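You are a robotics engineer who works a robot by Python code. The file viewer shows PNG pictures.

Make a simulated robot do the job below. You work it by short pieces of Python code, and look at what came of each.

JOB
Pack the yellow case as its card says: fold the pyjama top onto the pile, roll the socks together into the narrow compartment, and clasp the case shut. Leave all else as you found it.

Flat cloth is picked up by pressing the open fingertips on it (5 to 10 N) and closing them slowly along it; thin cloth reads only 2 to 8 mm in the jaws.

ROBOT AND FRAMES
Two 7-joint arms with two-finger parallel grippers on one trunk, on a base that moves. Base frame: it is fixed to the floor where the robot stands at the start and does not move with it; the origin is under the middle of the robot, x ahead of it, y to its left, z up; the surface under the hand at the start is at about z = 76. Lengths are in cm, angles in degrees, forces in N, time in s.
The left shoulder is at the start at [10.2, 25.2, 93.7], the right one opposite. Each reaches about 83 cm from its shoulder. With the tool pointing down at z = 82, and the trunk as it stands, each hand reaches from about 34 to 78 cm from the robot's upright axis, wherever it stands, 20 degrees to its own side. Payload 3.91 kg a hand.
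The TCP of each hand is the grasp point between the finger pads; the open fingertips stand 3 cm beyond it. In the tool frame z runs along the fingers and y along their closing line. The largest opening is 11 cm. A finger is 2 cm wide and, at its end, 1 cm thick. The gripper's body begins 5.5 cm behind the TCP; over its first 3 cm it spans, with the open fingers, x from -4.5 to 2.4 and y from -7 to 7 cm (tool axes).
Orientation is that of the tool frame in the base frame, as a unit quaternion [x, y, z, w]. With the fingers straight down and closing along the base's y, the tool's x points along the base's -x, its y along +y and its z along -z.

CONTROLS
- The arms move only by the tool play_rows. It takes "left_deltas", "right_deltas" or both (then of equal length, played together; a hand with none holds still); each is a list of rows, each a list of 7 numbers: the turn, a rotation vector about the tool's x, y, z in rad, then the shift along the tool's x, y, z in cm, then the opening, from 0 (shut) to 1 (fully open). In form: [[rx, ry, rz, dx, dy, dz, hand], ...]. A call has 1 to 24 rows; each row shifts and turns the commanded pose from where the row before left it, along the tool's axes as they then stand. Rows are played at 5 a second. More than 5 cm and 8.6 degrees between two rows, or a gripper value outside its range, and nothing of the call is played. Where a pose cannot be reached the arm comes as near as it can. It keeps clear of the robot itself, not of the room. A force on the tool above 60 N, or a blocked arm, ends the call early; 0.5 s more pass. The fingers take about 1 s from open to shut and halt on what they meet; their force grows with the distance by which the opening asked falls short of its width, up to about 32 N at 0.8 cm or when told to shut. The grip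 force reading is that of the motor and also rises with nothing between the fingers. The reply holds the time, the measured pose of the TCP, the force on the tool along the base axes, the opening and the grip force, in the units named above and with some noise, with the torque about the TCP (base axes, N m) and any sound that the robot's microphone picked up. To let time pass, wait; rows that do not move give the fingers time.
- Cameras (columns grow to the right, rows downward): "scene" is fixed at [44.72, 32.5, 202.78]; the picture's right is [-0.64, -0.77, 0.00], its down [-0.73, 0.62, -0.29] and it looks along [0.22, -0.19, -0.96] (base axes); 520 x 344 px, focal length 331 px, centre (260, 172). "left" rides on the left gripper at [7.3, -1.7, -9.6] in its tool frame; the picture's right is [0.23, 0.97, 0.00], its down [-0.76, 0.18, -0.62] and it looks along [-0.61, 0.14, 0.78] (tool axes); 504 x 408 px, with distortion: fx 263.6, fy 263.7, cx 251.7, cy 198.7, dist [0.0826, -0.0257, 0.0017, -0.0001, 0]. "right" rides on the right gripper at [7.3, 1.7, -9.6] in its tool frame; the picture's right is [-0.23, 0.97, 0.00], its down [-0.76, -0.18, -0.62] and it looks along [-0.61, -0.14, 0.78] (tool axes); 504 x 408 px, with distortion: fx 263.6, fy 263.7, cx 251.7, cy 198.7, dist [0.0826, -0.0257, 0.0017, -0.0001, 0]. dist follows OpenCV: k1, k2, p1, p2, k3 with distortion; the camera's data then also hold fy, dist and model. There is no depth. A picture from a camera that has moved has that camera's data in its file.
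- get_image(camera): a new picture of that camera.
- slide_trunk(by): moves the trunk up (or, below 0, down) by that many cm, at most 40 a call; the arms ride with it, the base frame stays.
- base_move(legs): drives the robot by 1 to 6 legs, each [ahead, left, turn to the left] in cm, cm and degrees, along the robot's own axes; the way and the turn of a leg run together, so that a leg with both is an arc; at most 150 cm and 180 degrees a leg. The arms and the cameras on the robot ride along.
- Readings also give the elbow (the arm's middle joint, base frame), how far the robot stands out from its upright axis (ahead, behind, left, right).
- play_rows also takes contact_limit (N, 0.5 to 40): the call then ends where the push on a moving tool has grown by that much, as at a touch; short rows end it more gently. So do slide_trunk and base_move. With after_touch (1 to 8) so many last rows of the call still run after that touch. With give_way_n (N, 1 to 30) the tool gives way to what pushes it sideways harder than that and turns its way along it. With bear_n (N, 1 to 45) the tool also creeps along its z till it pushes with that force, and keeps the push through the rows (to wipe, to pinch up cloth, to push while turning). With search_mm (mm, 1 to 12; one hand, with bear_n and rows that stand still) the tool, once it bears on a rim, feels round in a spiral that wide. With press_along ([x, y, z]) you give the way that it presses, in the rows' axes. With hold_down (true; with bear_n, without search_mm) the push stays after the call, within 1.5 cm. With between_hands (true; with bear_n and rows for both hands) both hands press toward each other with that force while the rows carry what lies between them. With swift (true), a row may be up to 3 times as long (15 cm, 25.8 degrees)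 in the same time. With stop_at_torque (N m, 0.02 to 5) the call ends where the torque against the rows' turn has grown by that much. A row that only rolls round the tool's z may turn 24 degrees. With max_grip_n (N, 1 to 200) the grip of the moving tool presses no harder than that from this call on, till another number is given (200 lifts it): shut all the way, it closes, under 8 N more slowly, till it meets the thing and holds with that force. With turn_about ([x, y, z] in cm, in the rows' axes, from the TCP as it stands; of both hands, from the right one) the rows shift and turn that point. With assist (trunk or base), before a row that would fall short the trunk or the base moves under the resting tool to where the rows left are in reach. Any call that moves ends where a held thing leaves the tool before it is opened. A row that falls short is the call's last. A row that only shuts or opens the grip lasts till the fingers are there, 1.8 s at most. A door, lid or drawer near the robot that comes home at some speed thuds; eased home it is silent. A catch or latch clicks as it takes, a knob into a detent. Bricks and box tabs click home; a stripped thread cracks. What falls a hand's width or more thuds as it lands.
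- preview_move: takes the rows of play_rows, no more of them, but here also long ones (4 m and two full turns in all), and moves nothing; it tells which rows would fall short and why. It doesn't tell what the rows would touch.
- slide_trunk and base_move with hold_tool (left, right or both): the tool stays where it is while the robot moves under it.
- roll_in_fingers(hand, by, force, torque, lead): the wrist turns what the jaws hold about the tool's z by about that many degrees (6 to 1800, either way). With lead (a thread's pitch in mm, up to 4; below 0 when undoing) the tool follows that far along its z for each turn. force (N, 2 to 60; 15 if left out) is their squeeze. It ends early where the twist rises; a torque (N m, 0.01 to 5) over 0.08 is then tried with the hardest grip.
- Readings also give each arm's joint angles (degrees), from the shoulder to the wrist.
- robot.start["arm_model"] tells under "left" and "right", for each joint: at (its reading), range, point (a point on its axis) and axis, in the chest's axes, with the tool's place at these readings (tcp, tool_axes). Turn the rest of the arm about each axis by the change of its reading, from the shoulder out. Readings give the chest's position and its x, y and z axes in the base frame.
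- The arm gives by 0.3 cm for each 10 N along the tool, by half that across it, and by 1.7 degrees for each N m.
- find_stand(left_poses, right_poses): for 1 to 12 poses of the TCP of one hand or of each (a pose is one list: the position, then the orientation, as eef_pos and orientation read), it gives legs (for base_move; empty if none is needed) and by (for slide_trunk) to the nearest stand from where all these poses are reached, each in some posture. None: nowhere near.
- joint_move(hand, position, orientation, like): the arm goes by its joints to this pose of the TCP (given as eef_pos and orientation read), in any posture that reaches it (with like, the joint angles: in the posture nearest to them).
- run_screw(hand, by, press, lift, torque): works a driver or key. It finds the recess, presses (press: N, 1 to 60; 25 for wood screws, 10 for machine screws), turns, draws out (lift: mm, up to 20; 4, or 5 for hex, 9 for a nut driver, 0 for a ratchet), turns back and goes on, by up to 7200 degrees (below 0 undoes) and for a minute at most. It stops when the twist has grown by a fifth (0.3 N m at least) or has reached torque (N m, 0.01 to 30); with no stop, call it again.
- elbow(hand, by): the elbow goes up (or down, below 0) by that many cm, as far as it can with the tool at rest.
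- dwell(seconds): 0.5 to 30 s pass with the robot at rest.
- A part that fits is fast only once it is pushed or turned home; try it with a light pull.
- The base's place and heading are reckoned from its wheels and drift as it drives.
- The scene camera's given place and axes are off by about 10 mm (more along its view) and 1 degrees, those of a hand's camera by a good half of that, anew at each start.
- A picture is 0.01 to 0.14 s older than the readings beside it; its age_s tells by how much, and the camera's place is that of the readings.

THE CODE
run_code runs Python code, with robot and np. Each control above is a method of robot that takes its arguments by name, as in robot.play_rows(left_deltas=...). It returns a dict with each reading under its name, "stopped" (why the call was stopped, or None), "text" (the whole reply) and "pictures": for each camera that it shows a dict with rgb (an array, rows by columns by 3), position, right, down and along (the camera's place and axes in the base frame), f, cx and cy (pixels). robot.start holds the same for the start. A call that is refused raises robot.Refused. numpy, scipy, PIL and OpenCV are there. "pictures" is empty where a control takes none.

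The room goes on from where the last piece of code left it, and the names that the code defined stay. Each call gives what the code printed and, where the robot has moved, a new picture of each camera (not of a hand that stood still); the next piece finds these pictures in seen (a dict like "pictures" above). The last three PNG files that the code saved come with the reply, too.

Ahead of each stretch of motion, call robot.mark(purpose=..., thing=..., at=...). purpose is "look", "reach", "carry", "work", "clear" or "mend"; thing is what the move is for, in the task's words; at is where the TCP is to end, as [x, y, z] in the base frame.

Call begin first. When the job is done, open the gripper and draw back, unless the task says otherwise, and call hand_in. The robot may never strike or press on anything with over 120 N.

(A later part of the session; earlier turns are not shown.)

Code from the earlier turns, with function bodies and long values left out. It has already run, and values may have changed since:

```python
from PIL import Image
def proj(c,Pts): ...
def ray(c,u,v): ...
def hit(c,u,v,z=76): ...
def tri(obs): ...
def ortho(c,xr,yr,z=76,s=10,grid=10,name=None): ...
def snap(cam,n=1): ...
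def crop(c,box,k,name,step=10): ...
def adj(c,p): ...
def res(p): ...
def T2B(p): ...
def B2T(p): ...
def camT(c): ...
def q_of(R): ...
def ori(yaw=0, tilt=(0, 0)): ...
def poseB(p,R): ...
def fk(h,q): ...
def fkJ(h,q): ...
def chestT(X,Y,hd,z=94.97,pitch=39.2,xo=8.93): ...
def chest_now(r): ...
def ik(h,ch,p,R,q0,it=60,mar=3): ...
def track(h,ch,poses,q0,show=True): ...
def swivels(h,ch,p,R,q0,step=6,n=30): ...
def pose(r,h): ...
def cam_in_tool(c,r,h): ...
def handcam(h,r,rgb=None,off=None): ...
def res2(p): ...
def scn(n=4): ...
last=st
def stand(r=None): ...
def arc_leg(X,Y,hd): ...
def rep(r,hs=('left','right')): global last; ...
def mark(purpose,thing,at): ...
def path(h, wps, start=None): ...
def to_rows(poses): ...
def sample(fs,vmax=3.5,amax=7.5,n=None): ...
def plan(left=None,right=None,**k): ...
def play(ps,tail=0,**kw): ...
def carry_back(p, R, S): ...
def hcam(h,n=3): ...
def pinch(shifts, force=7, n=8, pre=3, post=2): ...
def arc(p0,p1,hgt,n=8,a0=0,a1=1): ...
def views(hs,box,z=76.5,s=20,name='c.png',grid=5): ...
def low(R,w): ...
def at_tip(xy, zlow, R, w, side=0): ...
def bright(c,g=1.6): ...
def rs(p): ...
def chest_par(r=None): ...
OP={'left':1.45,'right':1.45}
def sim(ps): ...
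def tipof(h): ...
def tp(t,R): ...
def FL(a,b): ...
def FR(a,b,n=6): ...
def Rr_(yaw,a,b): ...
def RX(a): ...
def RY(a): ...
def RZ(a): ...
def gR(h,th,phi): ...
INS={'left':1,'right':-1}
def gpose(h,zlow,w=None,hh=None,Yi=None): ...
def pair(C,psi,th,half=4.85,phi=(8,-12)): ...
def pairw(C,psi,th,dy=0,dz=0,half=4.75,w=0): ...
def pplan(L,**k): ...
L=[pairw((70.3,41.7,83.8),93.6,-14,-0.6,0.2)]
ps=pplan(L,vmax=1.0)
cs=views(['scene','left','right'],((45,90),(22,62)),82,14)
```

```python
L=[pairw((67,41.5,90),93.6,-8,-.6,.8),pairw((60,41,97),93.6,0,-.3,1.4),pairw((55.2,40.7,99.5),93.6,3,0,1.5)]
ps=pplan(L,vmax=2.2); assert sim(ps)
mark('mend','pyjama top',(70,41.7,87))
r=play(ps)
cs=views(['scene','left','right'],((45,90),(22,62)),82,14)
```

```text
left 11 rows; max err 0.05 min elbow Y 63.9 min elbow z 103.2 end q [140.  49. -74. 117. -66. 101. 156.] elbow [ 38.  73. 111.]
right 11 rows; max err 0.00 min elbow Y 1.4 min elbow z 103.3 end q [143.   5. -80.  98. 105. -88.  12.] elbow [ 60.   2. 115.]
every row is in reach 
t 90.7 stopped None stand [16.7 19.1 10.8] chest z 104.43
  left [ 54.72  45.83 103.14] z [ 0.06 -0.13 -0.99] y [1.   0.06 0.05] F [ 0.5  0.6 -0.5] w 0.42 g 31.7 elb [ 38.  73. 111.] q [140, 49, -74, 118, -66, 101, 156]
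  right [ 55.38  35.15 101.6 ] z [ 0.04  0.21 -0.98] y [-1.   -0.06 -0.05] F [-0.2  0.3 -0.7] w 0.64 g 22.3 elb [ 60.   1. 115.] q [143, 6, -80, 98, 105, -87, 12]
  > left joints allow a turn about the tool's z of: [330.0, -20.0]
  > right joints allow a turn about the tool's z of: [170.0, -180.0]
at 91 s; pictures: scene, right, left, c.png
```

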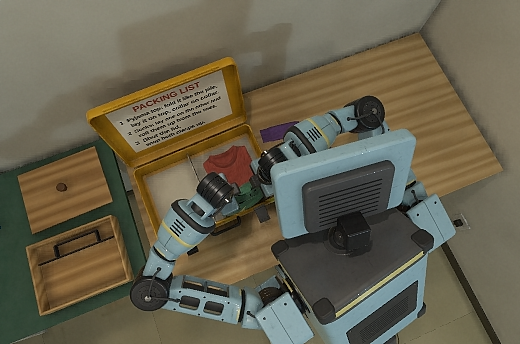

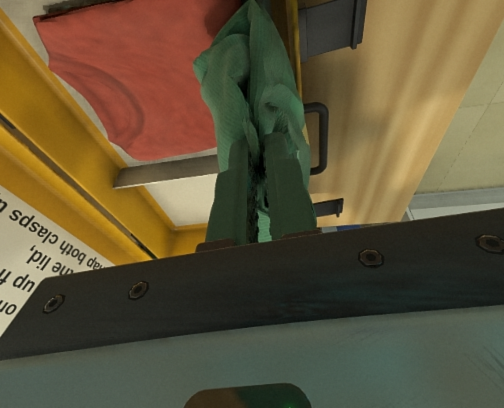

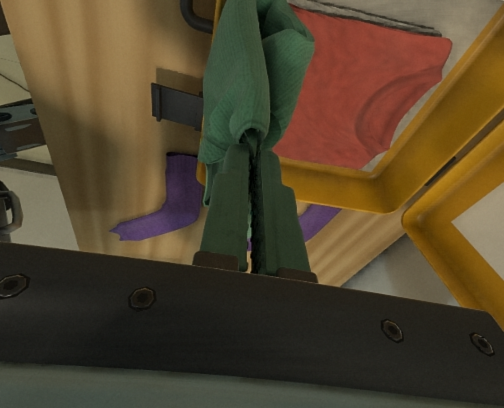

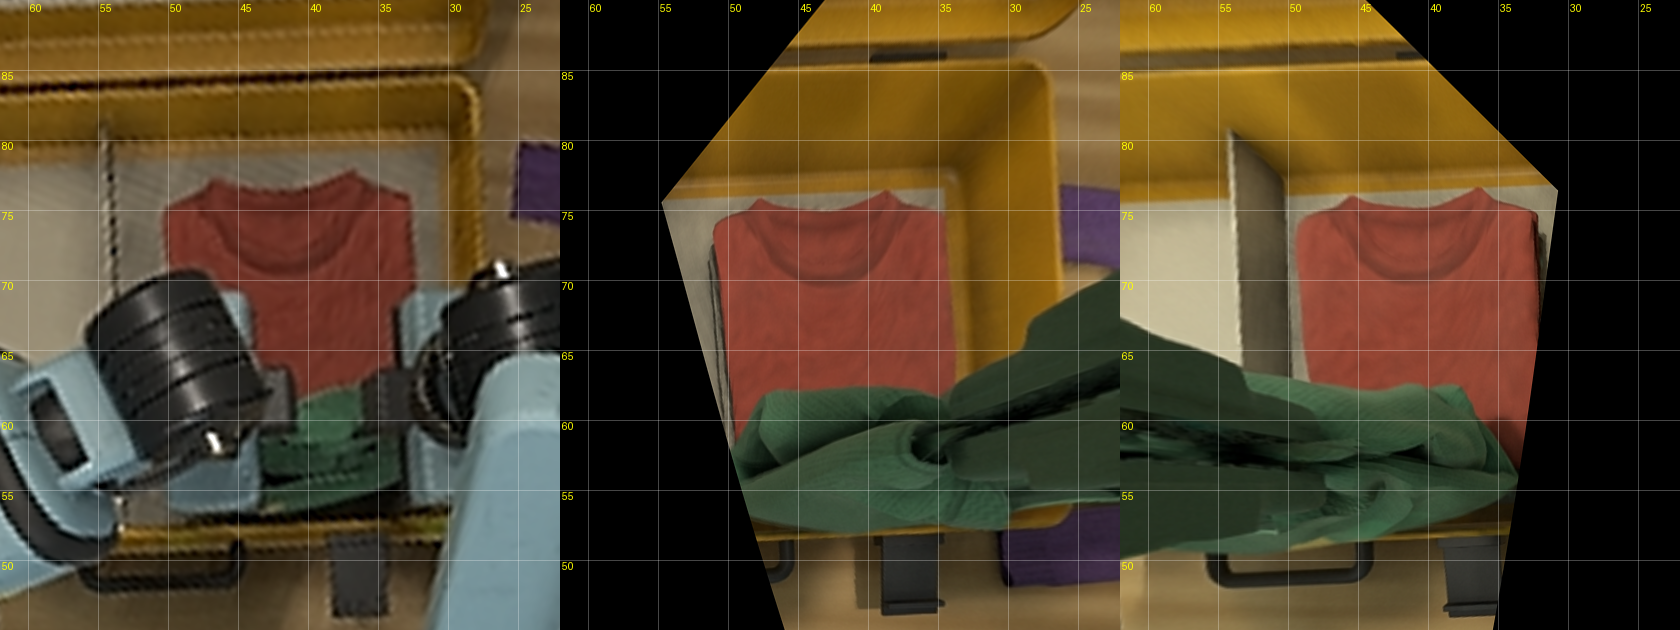

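```python
L=[pairw((55.4,40.7,96.6),93.6,2,-.2,1.5),pairw((60,41,93.3),93.6,-3,-.7,1.3),pairw((64.8,41.3,89.3),93.6,-8,-1.1,.9),pairw((68.3,41.55,85.6),93.6,-12,-1.4,.4),pairw((69.4,41.6,83.6),93.6,-12,-1.4,.2)]
ps=pplan(L,vmax=1.9); assert sim(ps)
mark('carry','pyjama top',(70,41.6,86.6))
r=play(ps)
cs=views(['scene','left','right'],((45,90),(22,62)),82,14)
crop(bright(cs[0],1.3),(190,130,290,225),11,'b.png',0)
```

```text
left 13 rows; max err 0.05 min elbow Y 64.9 min elbow z 103.3 end q [124.  30. -86.  76. -77.  97. 131.] elbow [ 47.  65. 103.]
right 13 rows; max err 0.05 min elbow Y 1.1 min elbow z 103.5 end q [124.   2. -88.  64. 104. -85. -20.] elbow [ 62.   4. 104.]
every row is in reach 
t 95.5 stopped None stand [16.7 19.1 10.8] chest z 104.3
  left [70.37 46.65 86.66] z [-0.19 -0.15 -0.97] y [ 0.98  0.06 -0.2 ] F [-0.3  0.2  0.1] w 0.45 g 32.0 elb [ 47.  65. 103.] q [124, 30, -86, 76, -77, 97, 131]
  right [69.69 36.22 86.37] z [-0.21  0.2  -0.96] y [-0.98 -0.06  0.21] F [-0.8  0.2  1.2] w 0.67 g 22.4 elb [ 62.   4. 103.] q [124, 2, -87, 64, 104, -85, -20]
  > left joints allow a turn about the tool's z of: [300.0, -40.0]
  > right joints allow a turn about the tool's z of: [200.0, -150.0]
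at 96 s; pictures: scene, right, left, c.png, b.png
```

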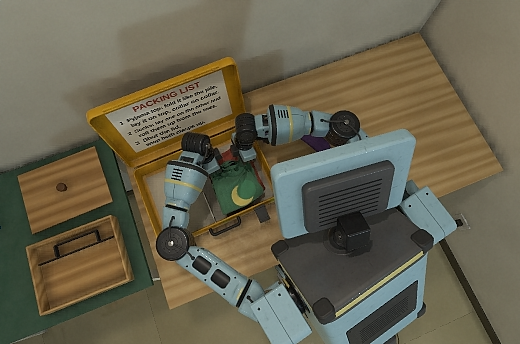

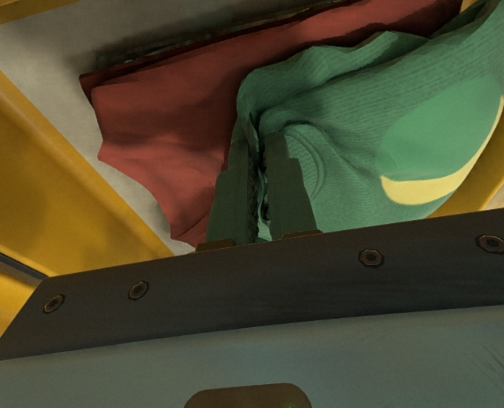

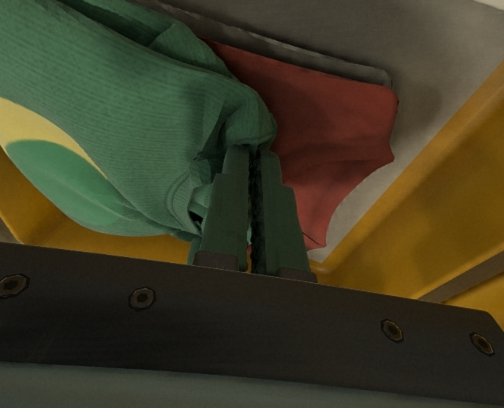

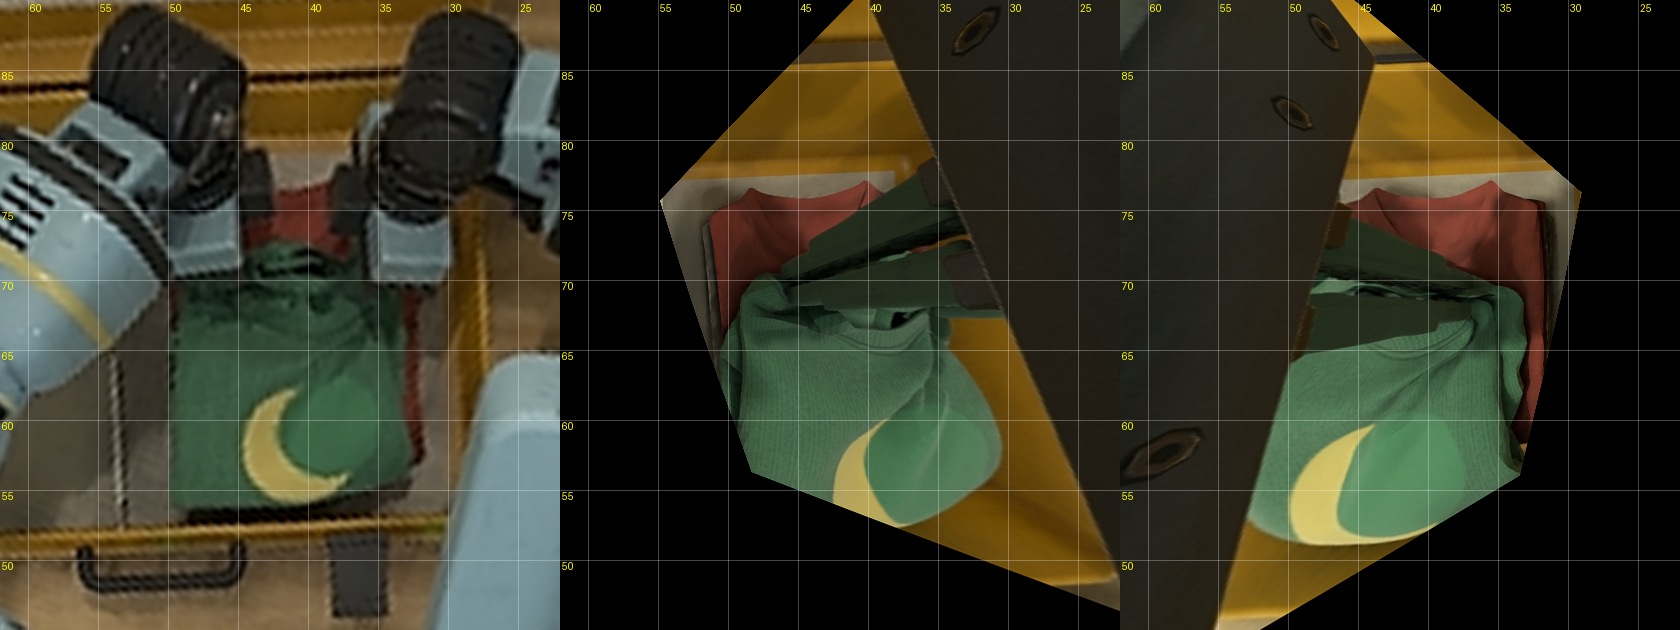

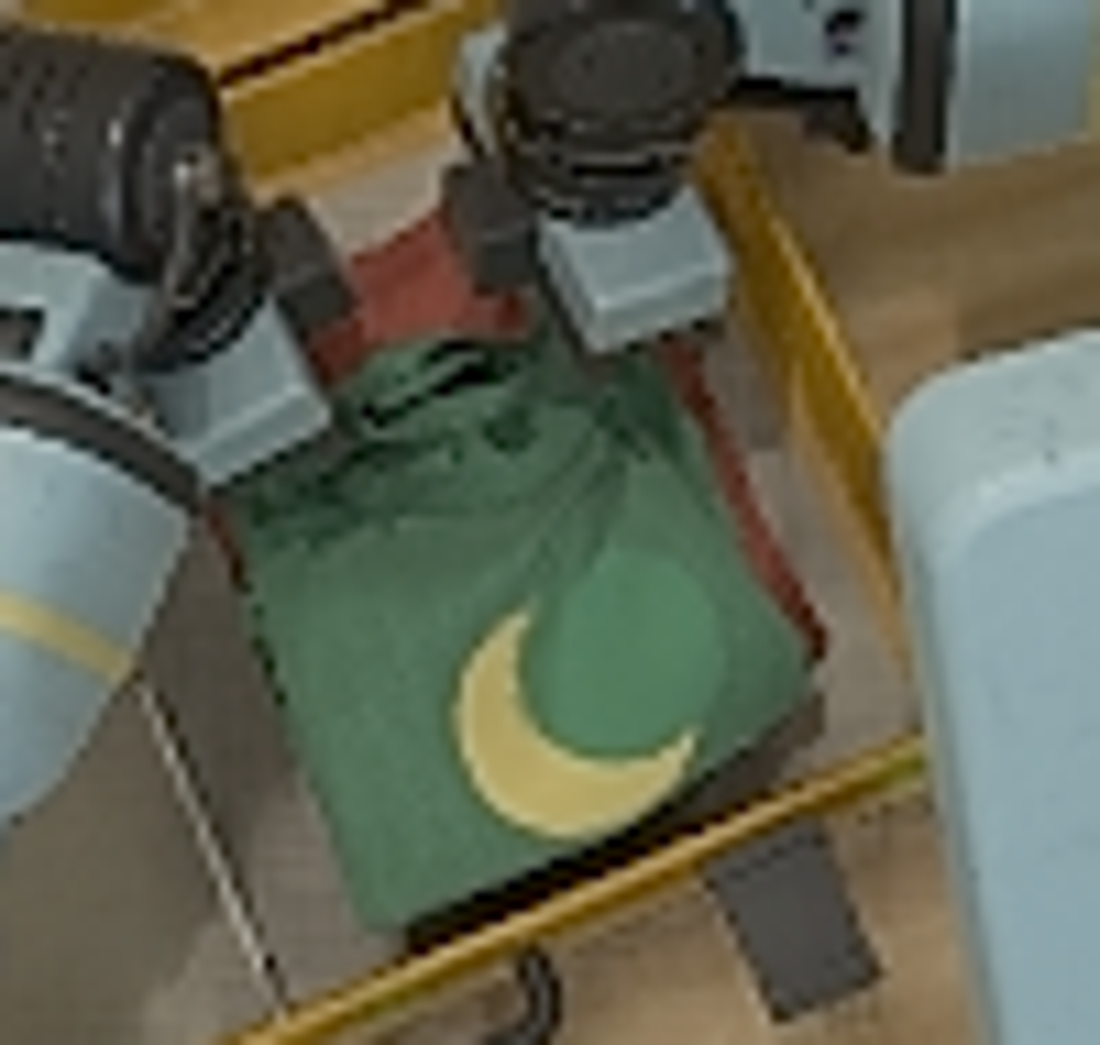

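```python
def wipe_pose(h,xy,zl,th,w):
    R=RZ(93.6)*gR(h,th,8 if h=='left' else -12); return at_tip(xy,zl,R,w,-INS[h]),R,w
L=[pairw((70.8,41.3,83.0),93.6,-10,-2.0,.1)]
ps=pplan(L,vmax=1.0); assert sim(ps)
r=play(ps); print(tipof('left'),tipof('right'))
ps=plan(left=[(*wipe_pose('left',(71.8,46.1),82.0,0,2.6),.25),(*wipe_pose('left',(75,46.4),81.4,10,2.6),.5),(*wipe_pose('left',(77.5,46.7),81.0,18,2.0),.7),(*wipe_pose('left',(76,48),89,18,2.0),1)],
        right=[(*wipe_pose('right',(70.6,36.5),82.0,0,2.6),.25),(*wipe_pose('right',(74.8,36.8),81.4,10,2.6),.5),(*wipe_pose('right',(77.9,37.0),81.0,18,2.0),.7),(*wipe_pose('right',(76,35.5),89,18,2.0),1)],vmax=1.4); assert sim(ps)
mark('work','pyjama top',(77,41.8,84))
r=play(ps)
cs=views(['scene','left','right'],((45,90),(22,62)),82,14)
crop(bright(cs[0],1.3),(190,130,290,225),11,'b.png',0)
```

```text
left 2 rows; max err 0.01 min elbow Y 64.0 min elbow z 103.1 end q [123.  28. -87.  73. -79.  96. 129.] elbow [ 48.  64. 103.]
right 2 rows; max err 0.00 min elbow Y 3.8 min elbow z 103.2 end q [124.   2. -88.  64. 103. -84. -21.] elbow [ 62.   4. 103.]
every row is in reach 
t 96.8 stopped None stand [16.7 19.1 10.8] chest z 104.3
  left [71.99 46.65 85.98] z [-0.17 -0.15 -0.97] y [ 0.98  0.07 -0.18] F [-1.   0.4  0.5] w 0.45 g 31.8 elb [ 48.  64. 103.] q [124, 28, -87, 72, -79, 96, 129]
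  right [70.56 35.97 85.95] z [-0.19  0.19 -0.96] y [-0.98 -0.06  0.18] F [-1.4  0.7  1.6] w 0.67 g 22.3 elb [ 62.   4. 103.] q [124, 2, -88, 64, 103, -85, -21]
  > left joints allow a turn about the tool's z of: [300.0, -40.0]
  > right joints allow a turn about the tool's z of: [200.0, -150.0]
[71.4804163  46.19453272 83.05732147] [69.99866291 36.5518157  83.06025549]
left 12 rows; max err 0.04 min elbow Y 63.9 min elbow z 102.1 end q [128.  37. -84.  87. -93.  80. 132.] elbow [ 45.  68. 106.]
right 12 rows; max err 0.05 min elbow Y 0.9 min elbow z 103.3 end q [134.   7. -92.  76.  85. -75. -14.] elbow [ 62.   1. 109.]
every row is in reach 
t 99.7 stopped None stand [16.7 19.1 10.8] chest z 104.57
  left [75.98 48.47 92.55] z [ 0.31 -0.12 -0.94] y [0.95 0.06 0.31] F [-0.4  1.1  0.1] w 2.05 g 0.1 elb [ 45.  68. 106.] q [127, 37, -83, 87, -94, 80, 132]
  right [76.12 34.82 92.48] z [ 0.29  0.23 -0.93] y [-0.95 -0.06 -0.31] F [-1.   0.4 -0.3] w 1.98 g 0.1 elb [ 62.   1. 109.] q [134, 7, -93, 76, 86, -74, -14]
  > left joints allow a turn about the tool's z of: [300.0, -40.0]
  > right joints allow a turn about the tool's z of: [190.0, -150.0]
at 100 s; pictures: scene, right, left, c.png, b.png
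```

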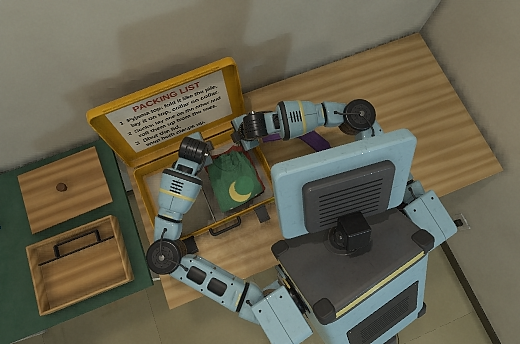

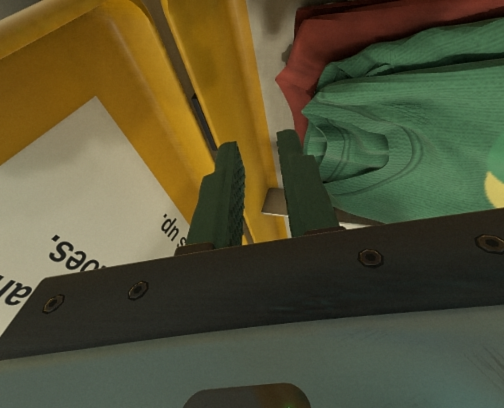

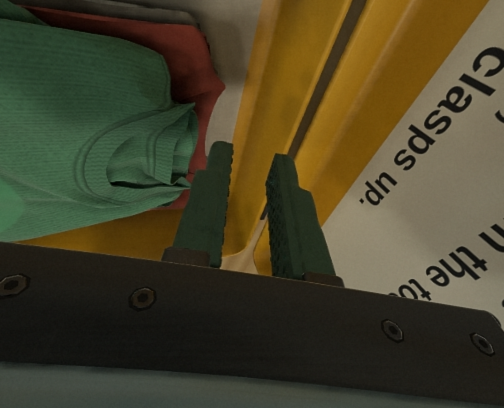

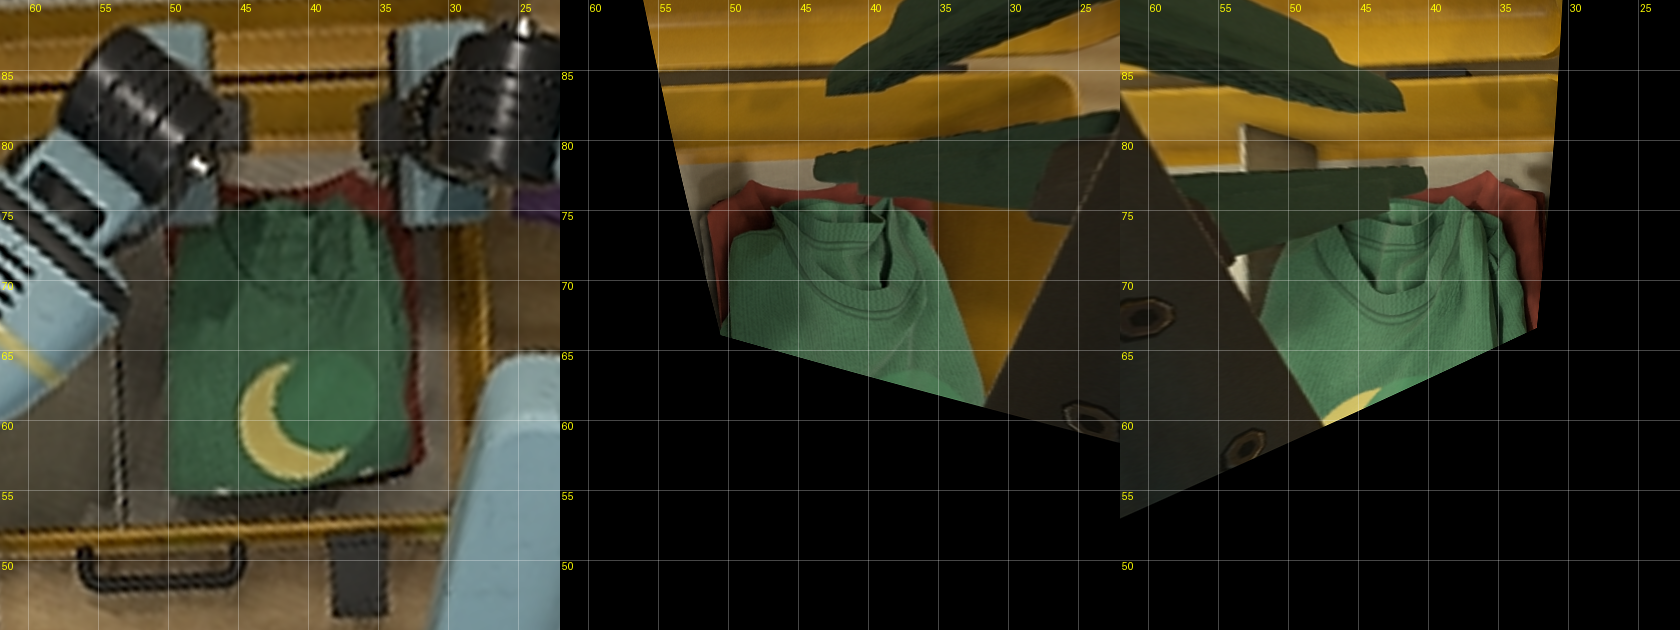

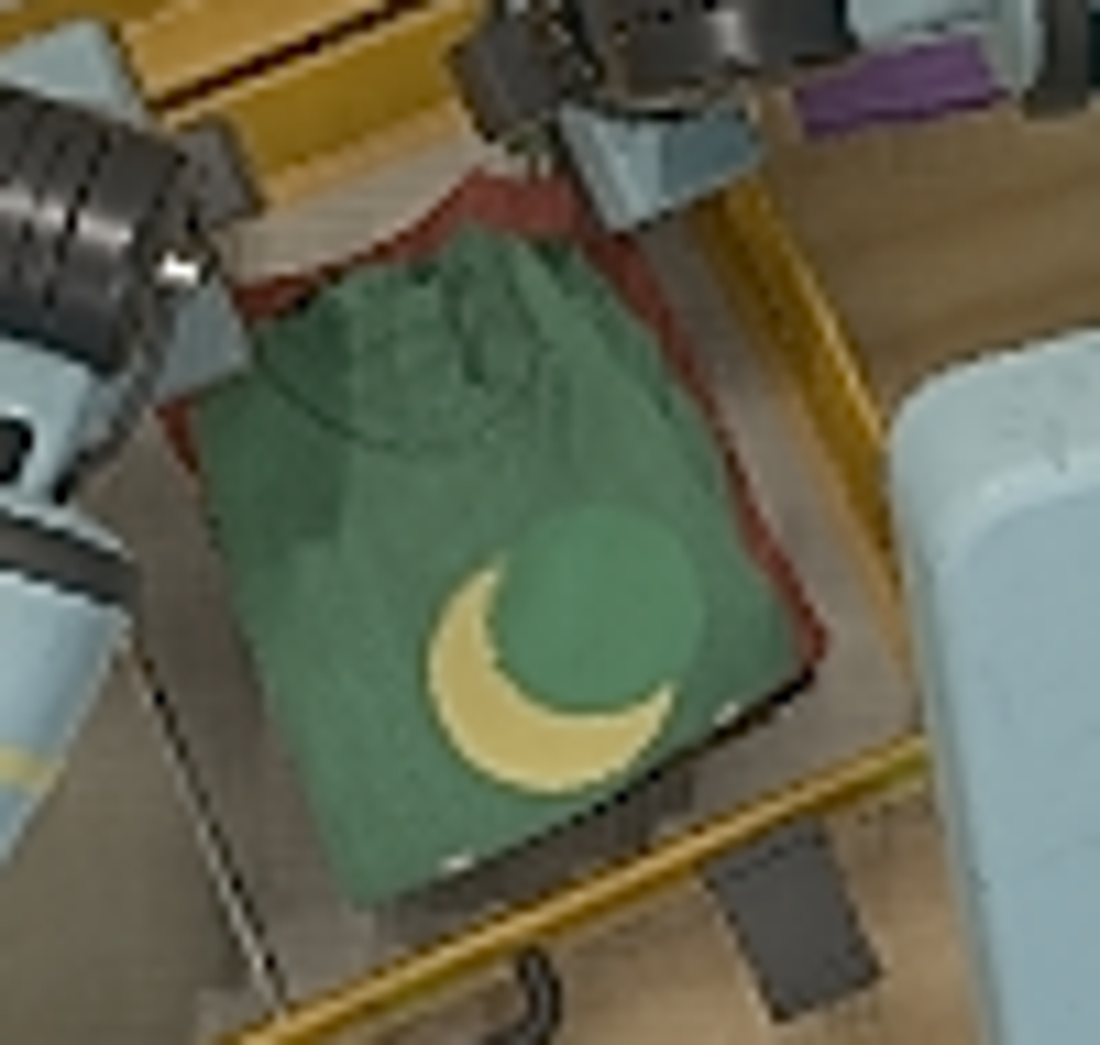

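```python
S13,L13,R13=cs
a=crop(bright(L13,1.4),(0,0,240,260),4,None);b=crop(bright(R13,1.3),(264,0,504,260),4,None)
im=Image.new('RGB',(1920,1040));im.paste(a,(0,0));im.paste(b,(960,0));im.save('c.png')
crop(bright(S13,1.3),(195,135,275,220),14,'b.png',5)
```

```text
at 100 s; pictures: c.png, b.png
```

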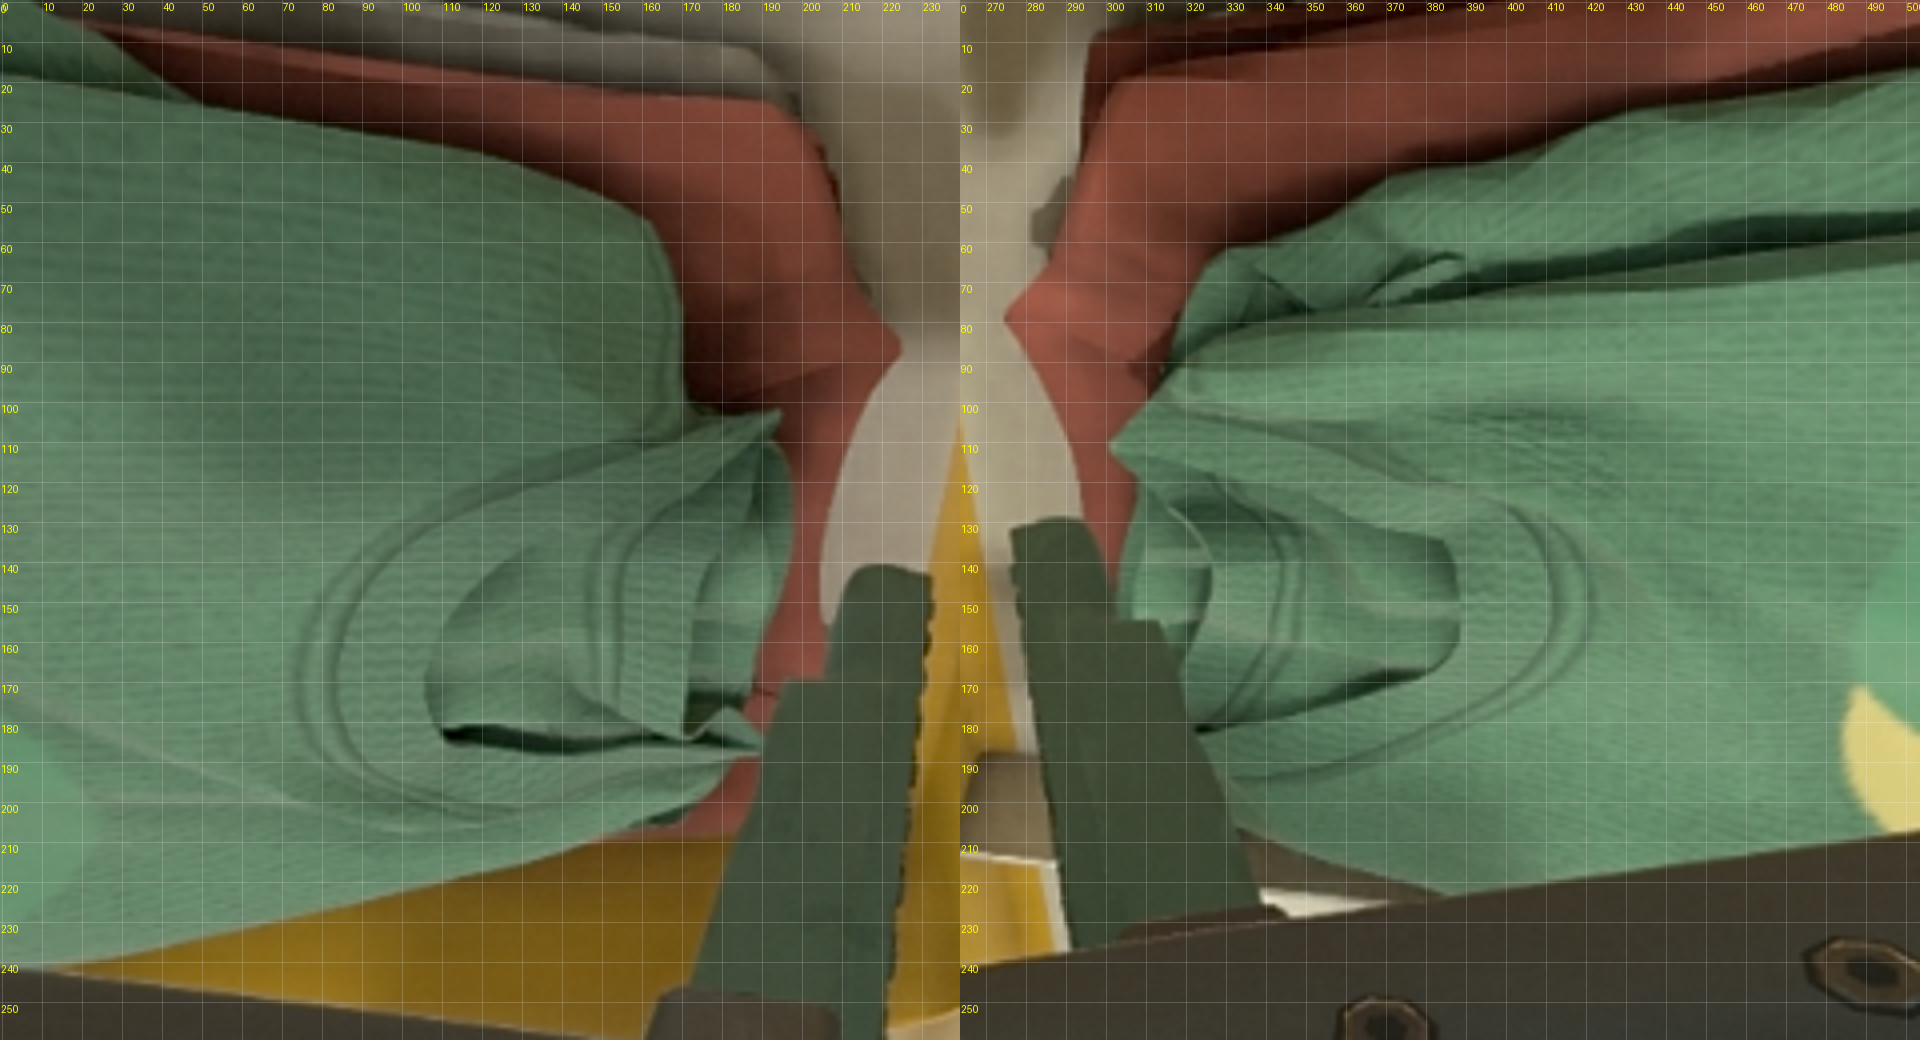

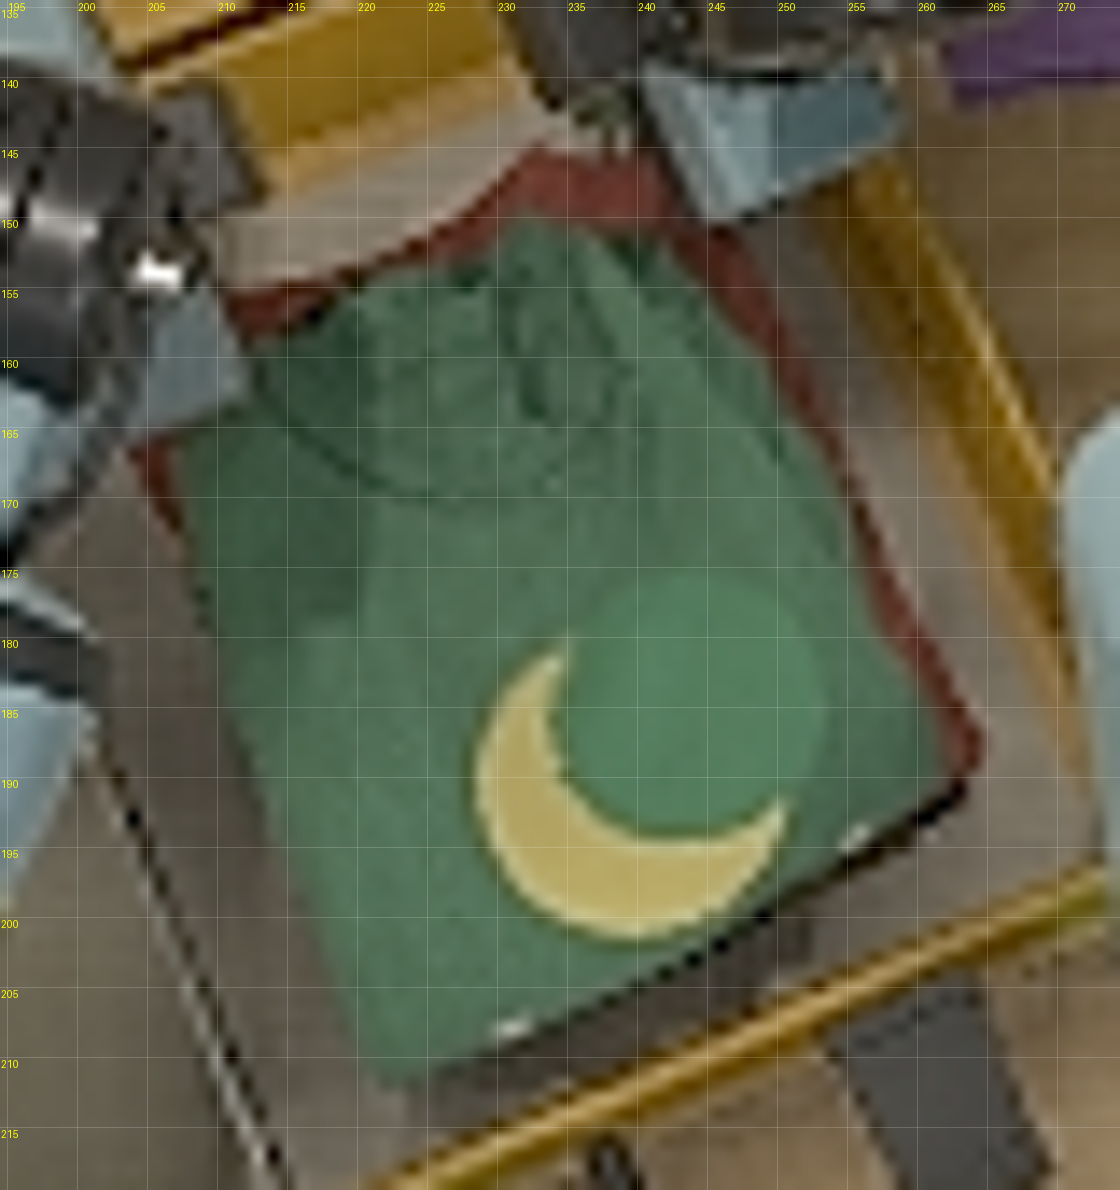

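```python
for nm,o in[('neck front',[(L13,105.5,170),(R13,388,151)]),('collar tip R',[(L13,189,187),(R13,300.5,110)]),('moon horn',[(R13,488,171),(S13,234.5,179.5)]),('disc far',[(L13,24,205),(R13,486,160)]),('neck corner',[(L13,110,184),(R13,384,135)])]:
    p,e=tri(o); print(nm,p.round(1),np.round(e,2))
print(hit(L13,224.5,86,79.8),hit(R13,274,79,79.8),hit(L13,194,102,82))
```

```text
neck front [69.4 41.1 82.9] [0. 0.]
collar tip R [76.  38.3 81.9] [0.1 0.1]
moon horn [63.9 41.1 84.4] [0.13 0.13]
disc far [64.7 39.6 84.9] [0.15 0.15]
neck corner [69.8 39.7 82.8] [0.21 0.21]
[77.82477021 47.45273501 79.8       ] [78.49387186 37.00146196 79.8       ] [75.22846171 46.98266519 82.        ]
at 100 s; pictures: none, as the robot has not moved
```

```python
def sp(h,xy,zl,th=5,w=0.0):
    R=RZ(93.6)*gR(h,th,6 if h=='left' else -9); return at_tip(xy,zl,R,w),R,w
ps=plan(left=[(*sp('left',(71.3,47.7),85),.7),(*sp('left',(71.3,47.7),82.6),1)],right=[(*sp('right',(72.2,37.2),85),.7),(*sp('right',(72.2,37.2),82.6),1)],vmax=2); assert sim(ps)
mark('work','pyjama top',(74.3,36,84))
r=play(ps)
rows={}
for h in OP:
    R=pose(last,h)[1]; d=R.inv().apply([0,0,-.35]); rows[h+'_deltas']=[[0,0,0,*map(float,d),0]]*4
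r=robot.play_rows(**rows,contact_limit=2); rep(r)
for h in OP: p,R=pose(last,h); print(h,p[2]+low(R,0))
```

```text
left 5 rows; max err 0.05 min elbow Y 67.8 min elbow z 103.1 end q [123.  38. -86.  91. -90.  85. 135.] elbow [ 44.  68. 103.]
right 5 rows; max err 0.04 min elbow Y 0.8 min elbow z 105.5 end q [128.   2. -94.  70.  92. -78. -14.] elbow [ 62.   4. 105.]
every row is in reach 
t 101.1 stopped None stand [16.7 19.1 10.8] chest z 104.41
  left [71.02 47.89 85.7 ] z [ 0.09 -0.1  -0.99] y [0.99 0.07 0.09] F [0.  0.3 0.2] w 0.0 g 25.1 elb [ 45.  68. 103.] q [124, 38, -88, 91, -90, 84, 136]
  right [71.92 36.75 85.78] z [ 0.07  0.17 -0.98] y [-0.99 -0.06 -0.08] F [-0.2 -0.1 -0.2] w 0.0 g 25.3 elb [ 62.   4. 105.] q [128, 2, -94, 70, 93, -78, -14]
  > left joints allow a turn about the tool's z of: [300.0, -30.0]
  > right joints allow a turn about the tool's z of: [190.0, -150.0]
t 102.4 stopped stopped in row 4 (right hand): the force on the tool changed by as much as was asked; the commanded pose now lies on the row's line, as far along as the tool got stand [16.7 19.1 10.8] chest z 104.41
  left [71.   47.94 84.98] z [ 0.1  -0.1  -0.99] y [0.99 0.07 0.09] F [-0.2  0.7  0.5] w 0.0 g 25.3 elb [ 45.  68. 103.] q [123, 38, -88, 91, -90, 84, 136]
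  right [71.9  36.7  85.08] z [ 0.07  0.16 -0.98] y [-0.99 -0.06 -0.08] F [-0.8  0.4  1. ] w 0.0 g 25.0 elb [ 62.   4. 105.] q [127, 2, -94, 71, 92, -77, -14]
  > left joints allow a turn about the tool's z of: [300.0, -30.0]
  > right joints allow a turn about the tool's z of: [190.0, -150.0]
  > stopped in row 4 (right hand): the force on the tool changed by as much as was asked; the commanded pose now lies on the row's line, as far along as the tool got
left 81.83916361908098
right 81.91037916624197
at 102 s; pictures: scene, right, left
```

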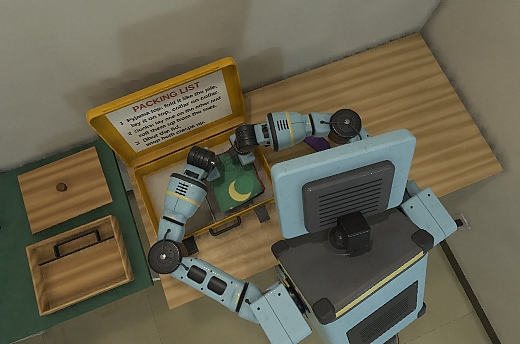

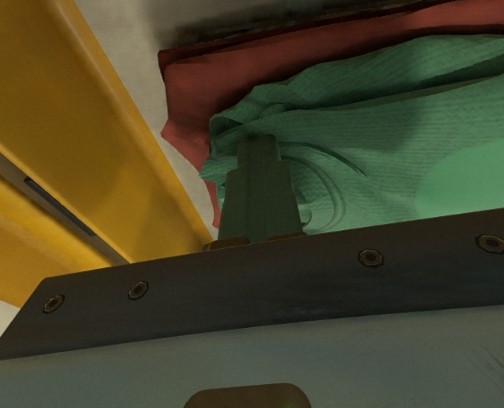

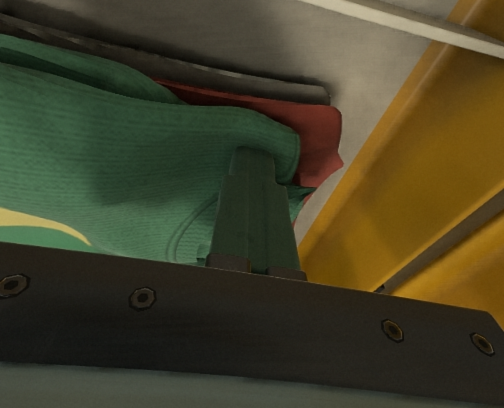

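```python
rows={}
for h,s in(('left',(2.4,.3,0)),('right',(2.2,-1.2,0))):
    R=pose(last,h)[1]; d=R.inv().apply(s)/5; rows[h+'_deltas']=[[0]*7]*4+[[0,0,0,*map(float,d),0]]*5
r=robot.play_rows(**rows,bear_n=2.5); rep(r)
for h in OP: p,R=pose(last,h); print(h,p[2]+low(R,0))
crop(bright(scn(),1.3),(195,135,275,220),12,'b.png',0)
```

```text
t 104.7 stopped None stand [16.7 19.1 10.8] chest z 104.41
  left [73.47 48.13 84.66] z [ 0.09 -0.1  -0.99] y [0.99 0.07 0.09] F [-0.8  0.8  0.6] w 0.0 g 24.7 elb [ 46.  67. 103.] q [123, 34, -88, 83, -90, 84, 132]
  right [74.12 35.53 84.81] z [ 0.07  0.17 -0.98] y [-0.99 -0.06 -0.08] F [-0.8  0.5  0.4] w 0.0 g 24.7 elb [ 62.   3. 105.] q [126, 3, -94, 67, 92, -77, -18]
  > left joints allow a turn about the tool's z of: [300.0, -40.0]
  > right joints allow a turn about the tool's z of: [190.0, -150.0]
left 81.52041446307828
right 81.64066494796428
at 105 s; pictures: scene, right, left, b.png
```

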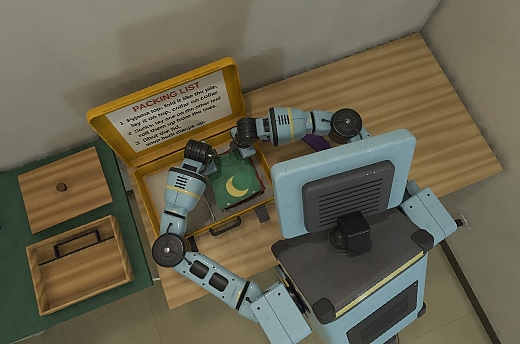

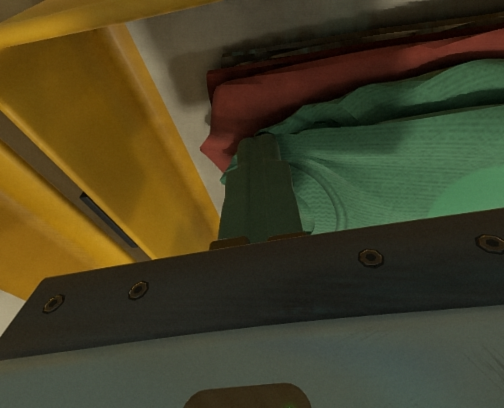

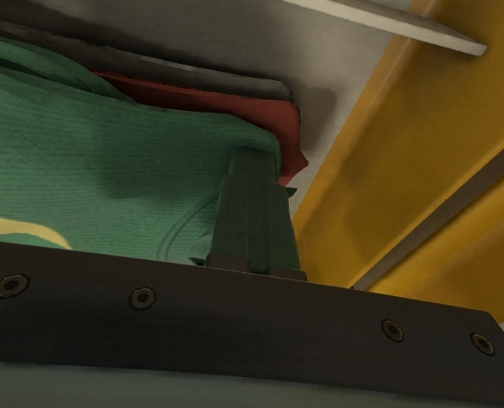

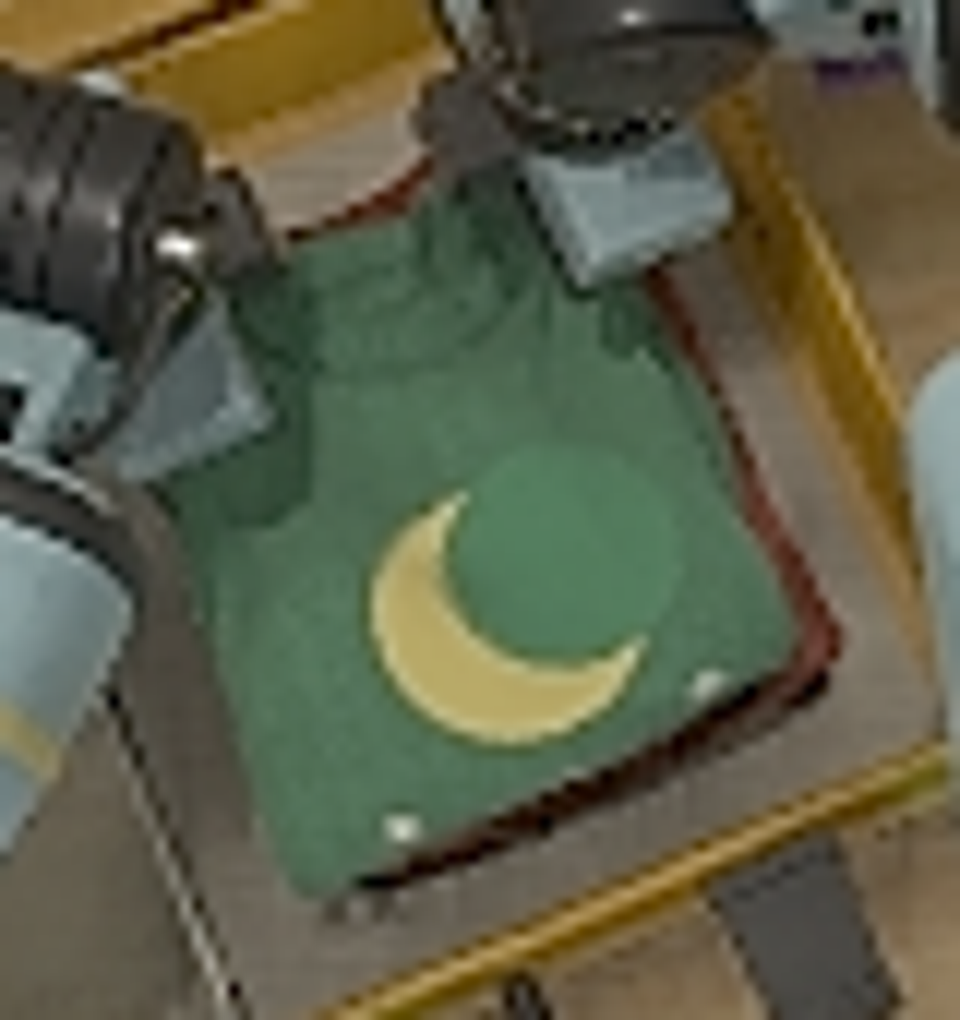

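```python
S5=(6,11.5,-5)
pl=pose(last,'left')[0];pr=pose(last,'right')[0]
ps=plan(left=[(pl+[0,.3,5],None,0,.3),((72,51,95),ori(235,(0,-15)),4,1)],right=[(pr+[0,-.3,5],None,0,.3),((70,31,95),ori(115,(0,-10)),4,1)],vmax=2.8); assert sim(ps)
mark('clear','pyjama top',(72,51,95))
r=play(ps)
L14=hcam('left');R14=hcam('right')
mark('reach','far sock',(78.5,20.5,79.5))
r=robot.base_move(legs=[arc_leg(*S5)]); rep(r)
cs=views(['scene','left','right'],((32,88),(-8,32)),76.6,15)
a=ortho(L14,(50,85),(26,58),82.5,22,5);b=ortho(R14,(50,85),(26,58),82.5,22,5);c=ortho(cs[0],(50,85),(26,58),82.5,22,5)
im=Image.new('RGB',(704*3,770));im.paste(a,(0,0));im.paste(b,(704,0));im.paste(c,(1408,0));im.save('a.png')
```

```text
left 8 rows; max err 0.04 min elbow Y 66.7 min elbow z 102.7 end q [133.  40. -85.  93. -93.  89.  97.] elbow [ 43.  69. 108.]
right 8 rows; max err 0.04 min elbow Y 0.6 min elbow z 104.6 end q [139.   7. -92.  82.  95. -91. -30.] elbow [ 61.   1. 112.]
every row is in reach 
t 106.8 stopped None stand [16.7 19.1 10.8] chest z 104.39
  left [72.11 51.05 94.95] z [ 0.26 -0.   -0.97] y [ 0.79 -0.58  0.21] F [0.1 0.4 0.1] w 3.97 g 0.1 elb [ 43.  69. 108.] q [132, 40, -85, 93, -93, 89, 97]
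  right [70.04 31.   95.06] z [ 0.18 -0.   -0.98] y [-0.89 -0.42 -0.16] F [-0.4 -0.2 -0.5] w 4.03 g 0.2 elb [ 61.   1. 112.] q [139, 7, -92, 82, 94, -92, -30]
  > left joints allow a turn about the tool's z of: [260.0, -70.0]
  > right joints allow a turn about the tool's z of: [200.0, -140.0]
t 108.6 stopped None stand [ 6.2 11.4 -5.1] chest z 104.38
  left [67.92 27.14 94.94] z [ 0.24 -0.07 -0.97] y [ 0.61 -0.77  0.21] F [0.3 0.4 0.2] w 3.97 g 0.0 elb [ 45.  53. 108.] q [132, 40, -85, 93, -93, 89, 97]
  right [60.55  8.41 95.04] z [ 0.17 -0.05 -0.98] y [-0.97 -0.16 -0.16] F [-0.5  0.  -0.5] w 4.03 g 0.0 elb [ 44. -18. 112.] q [139, 7, -92, 82, 94, -92, -30]
at 109 s; pictures: scene, right, left, c.png
```

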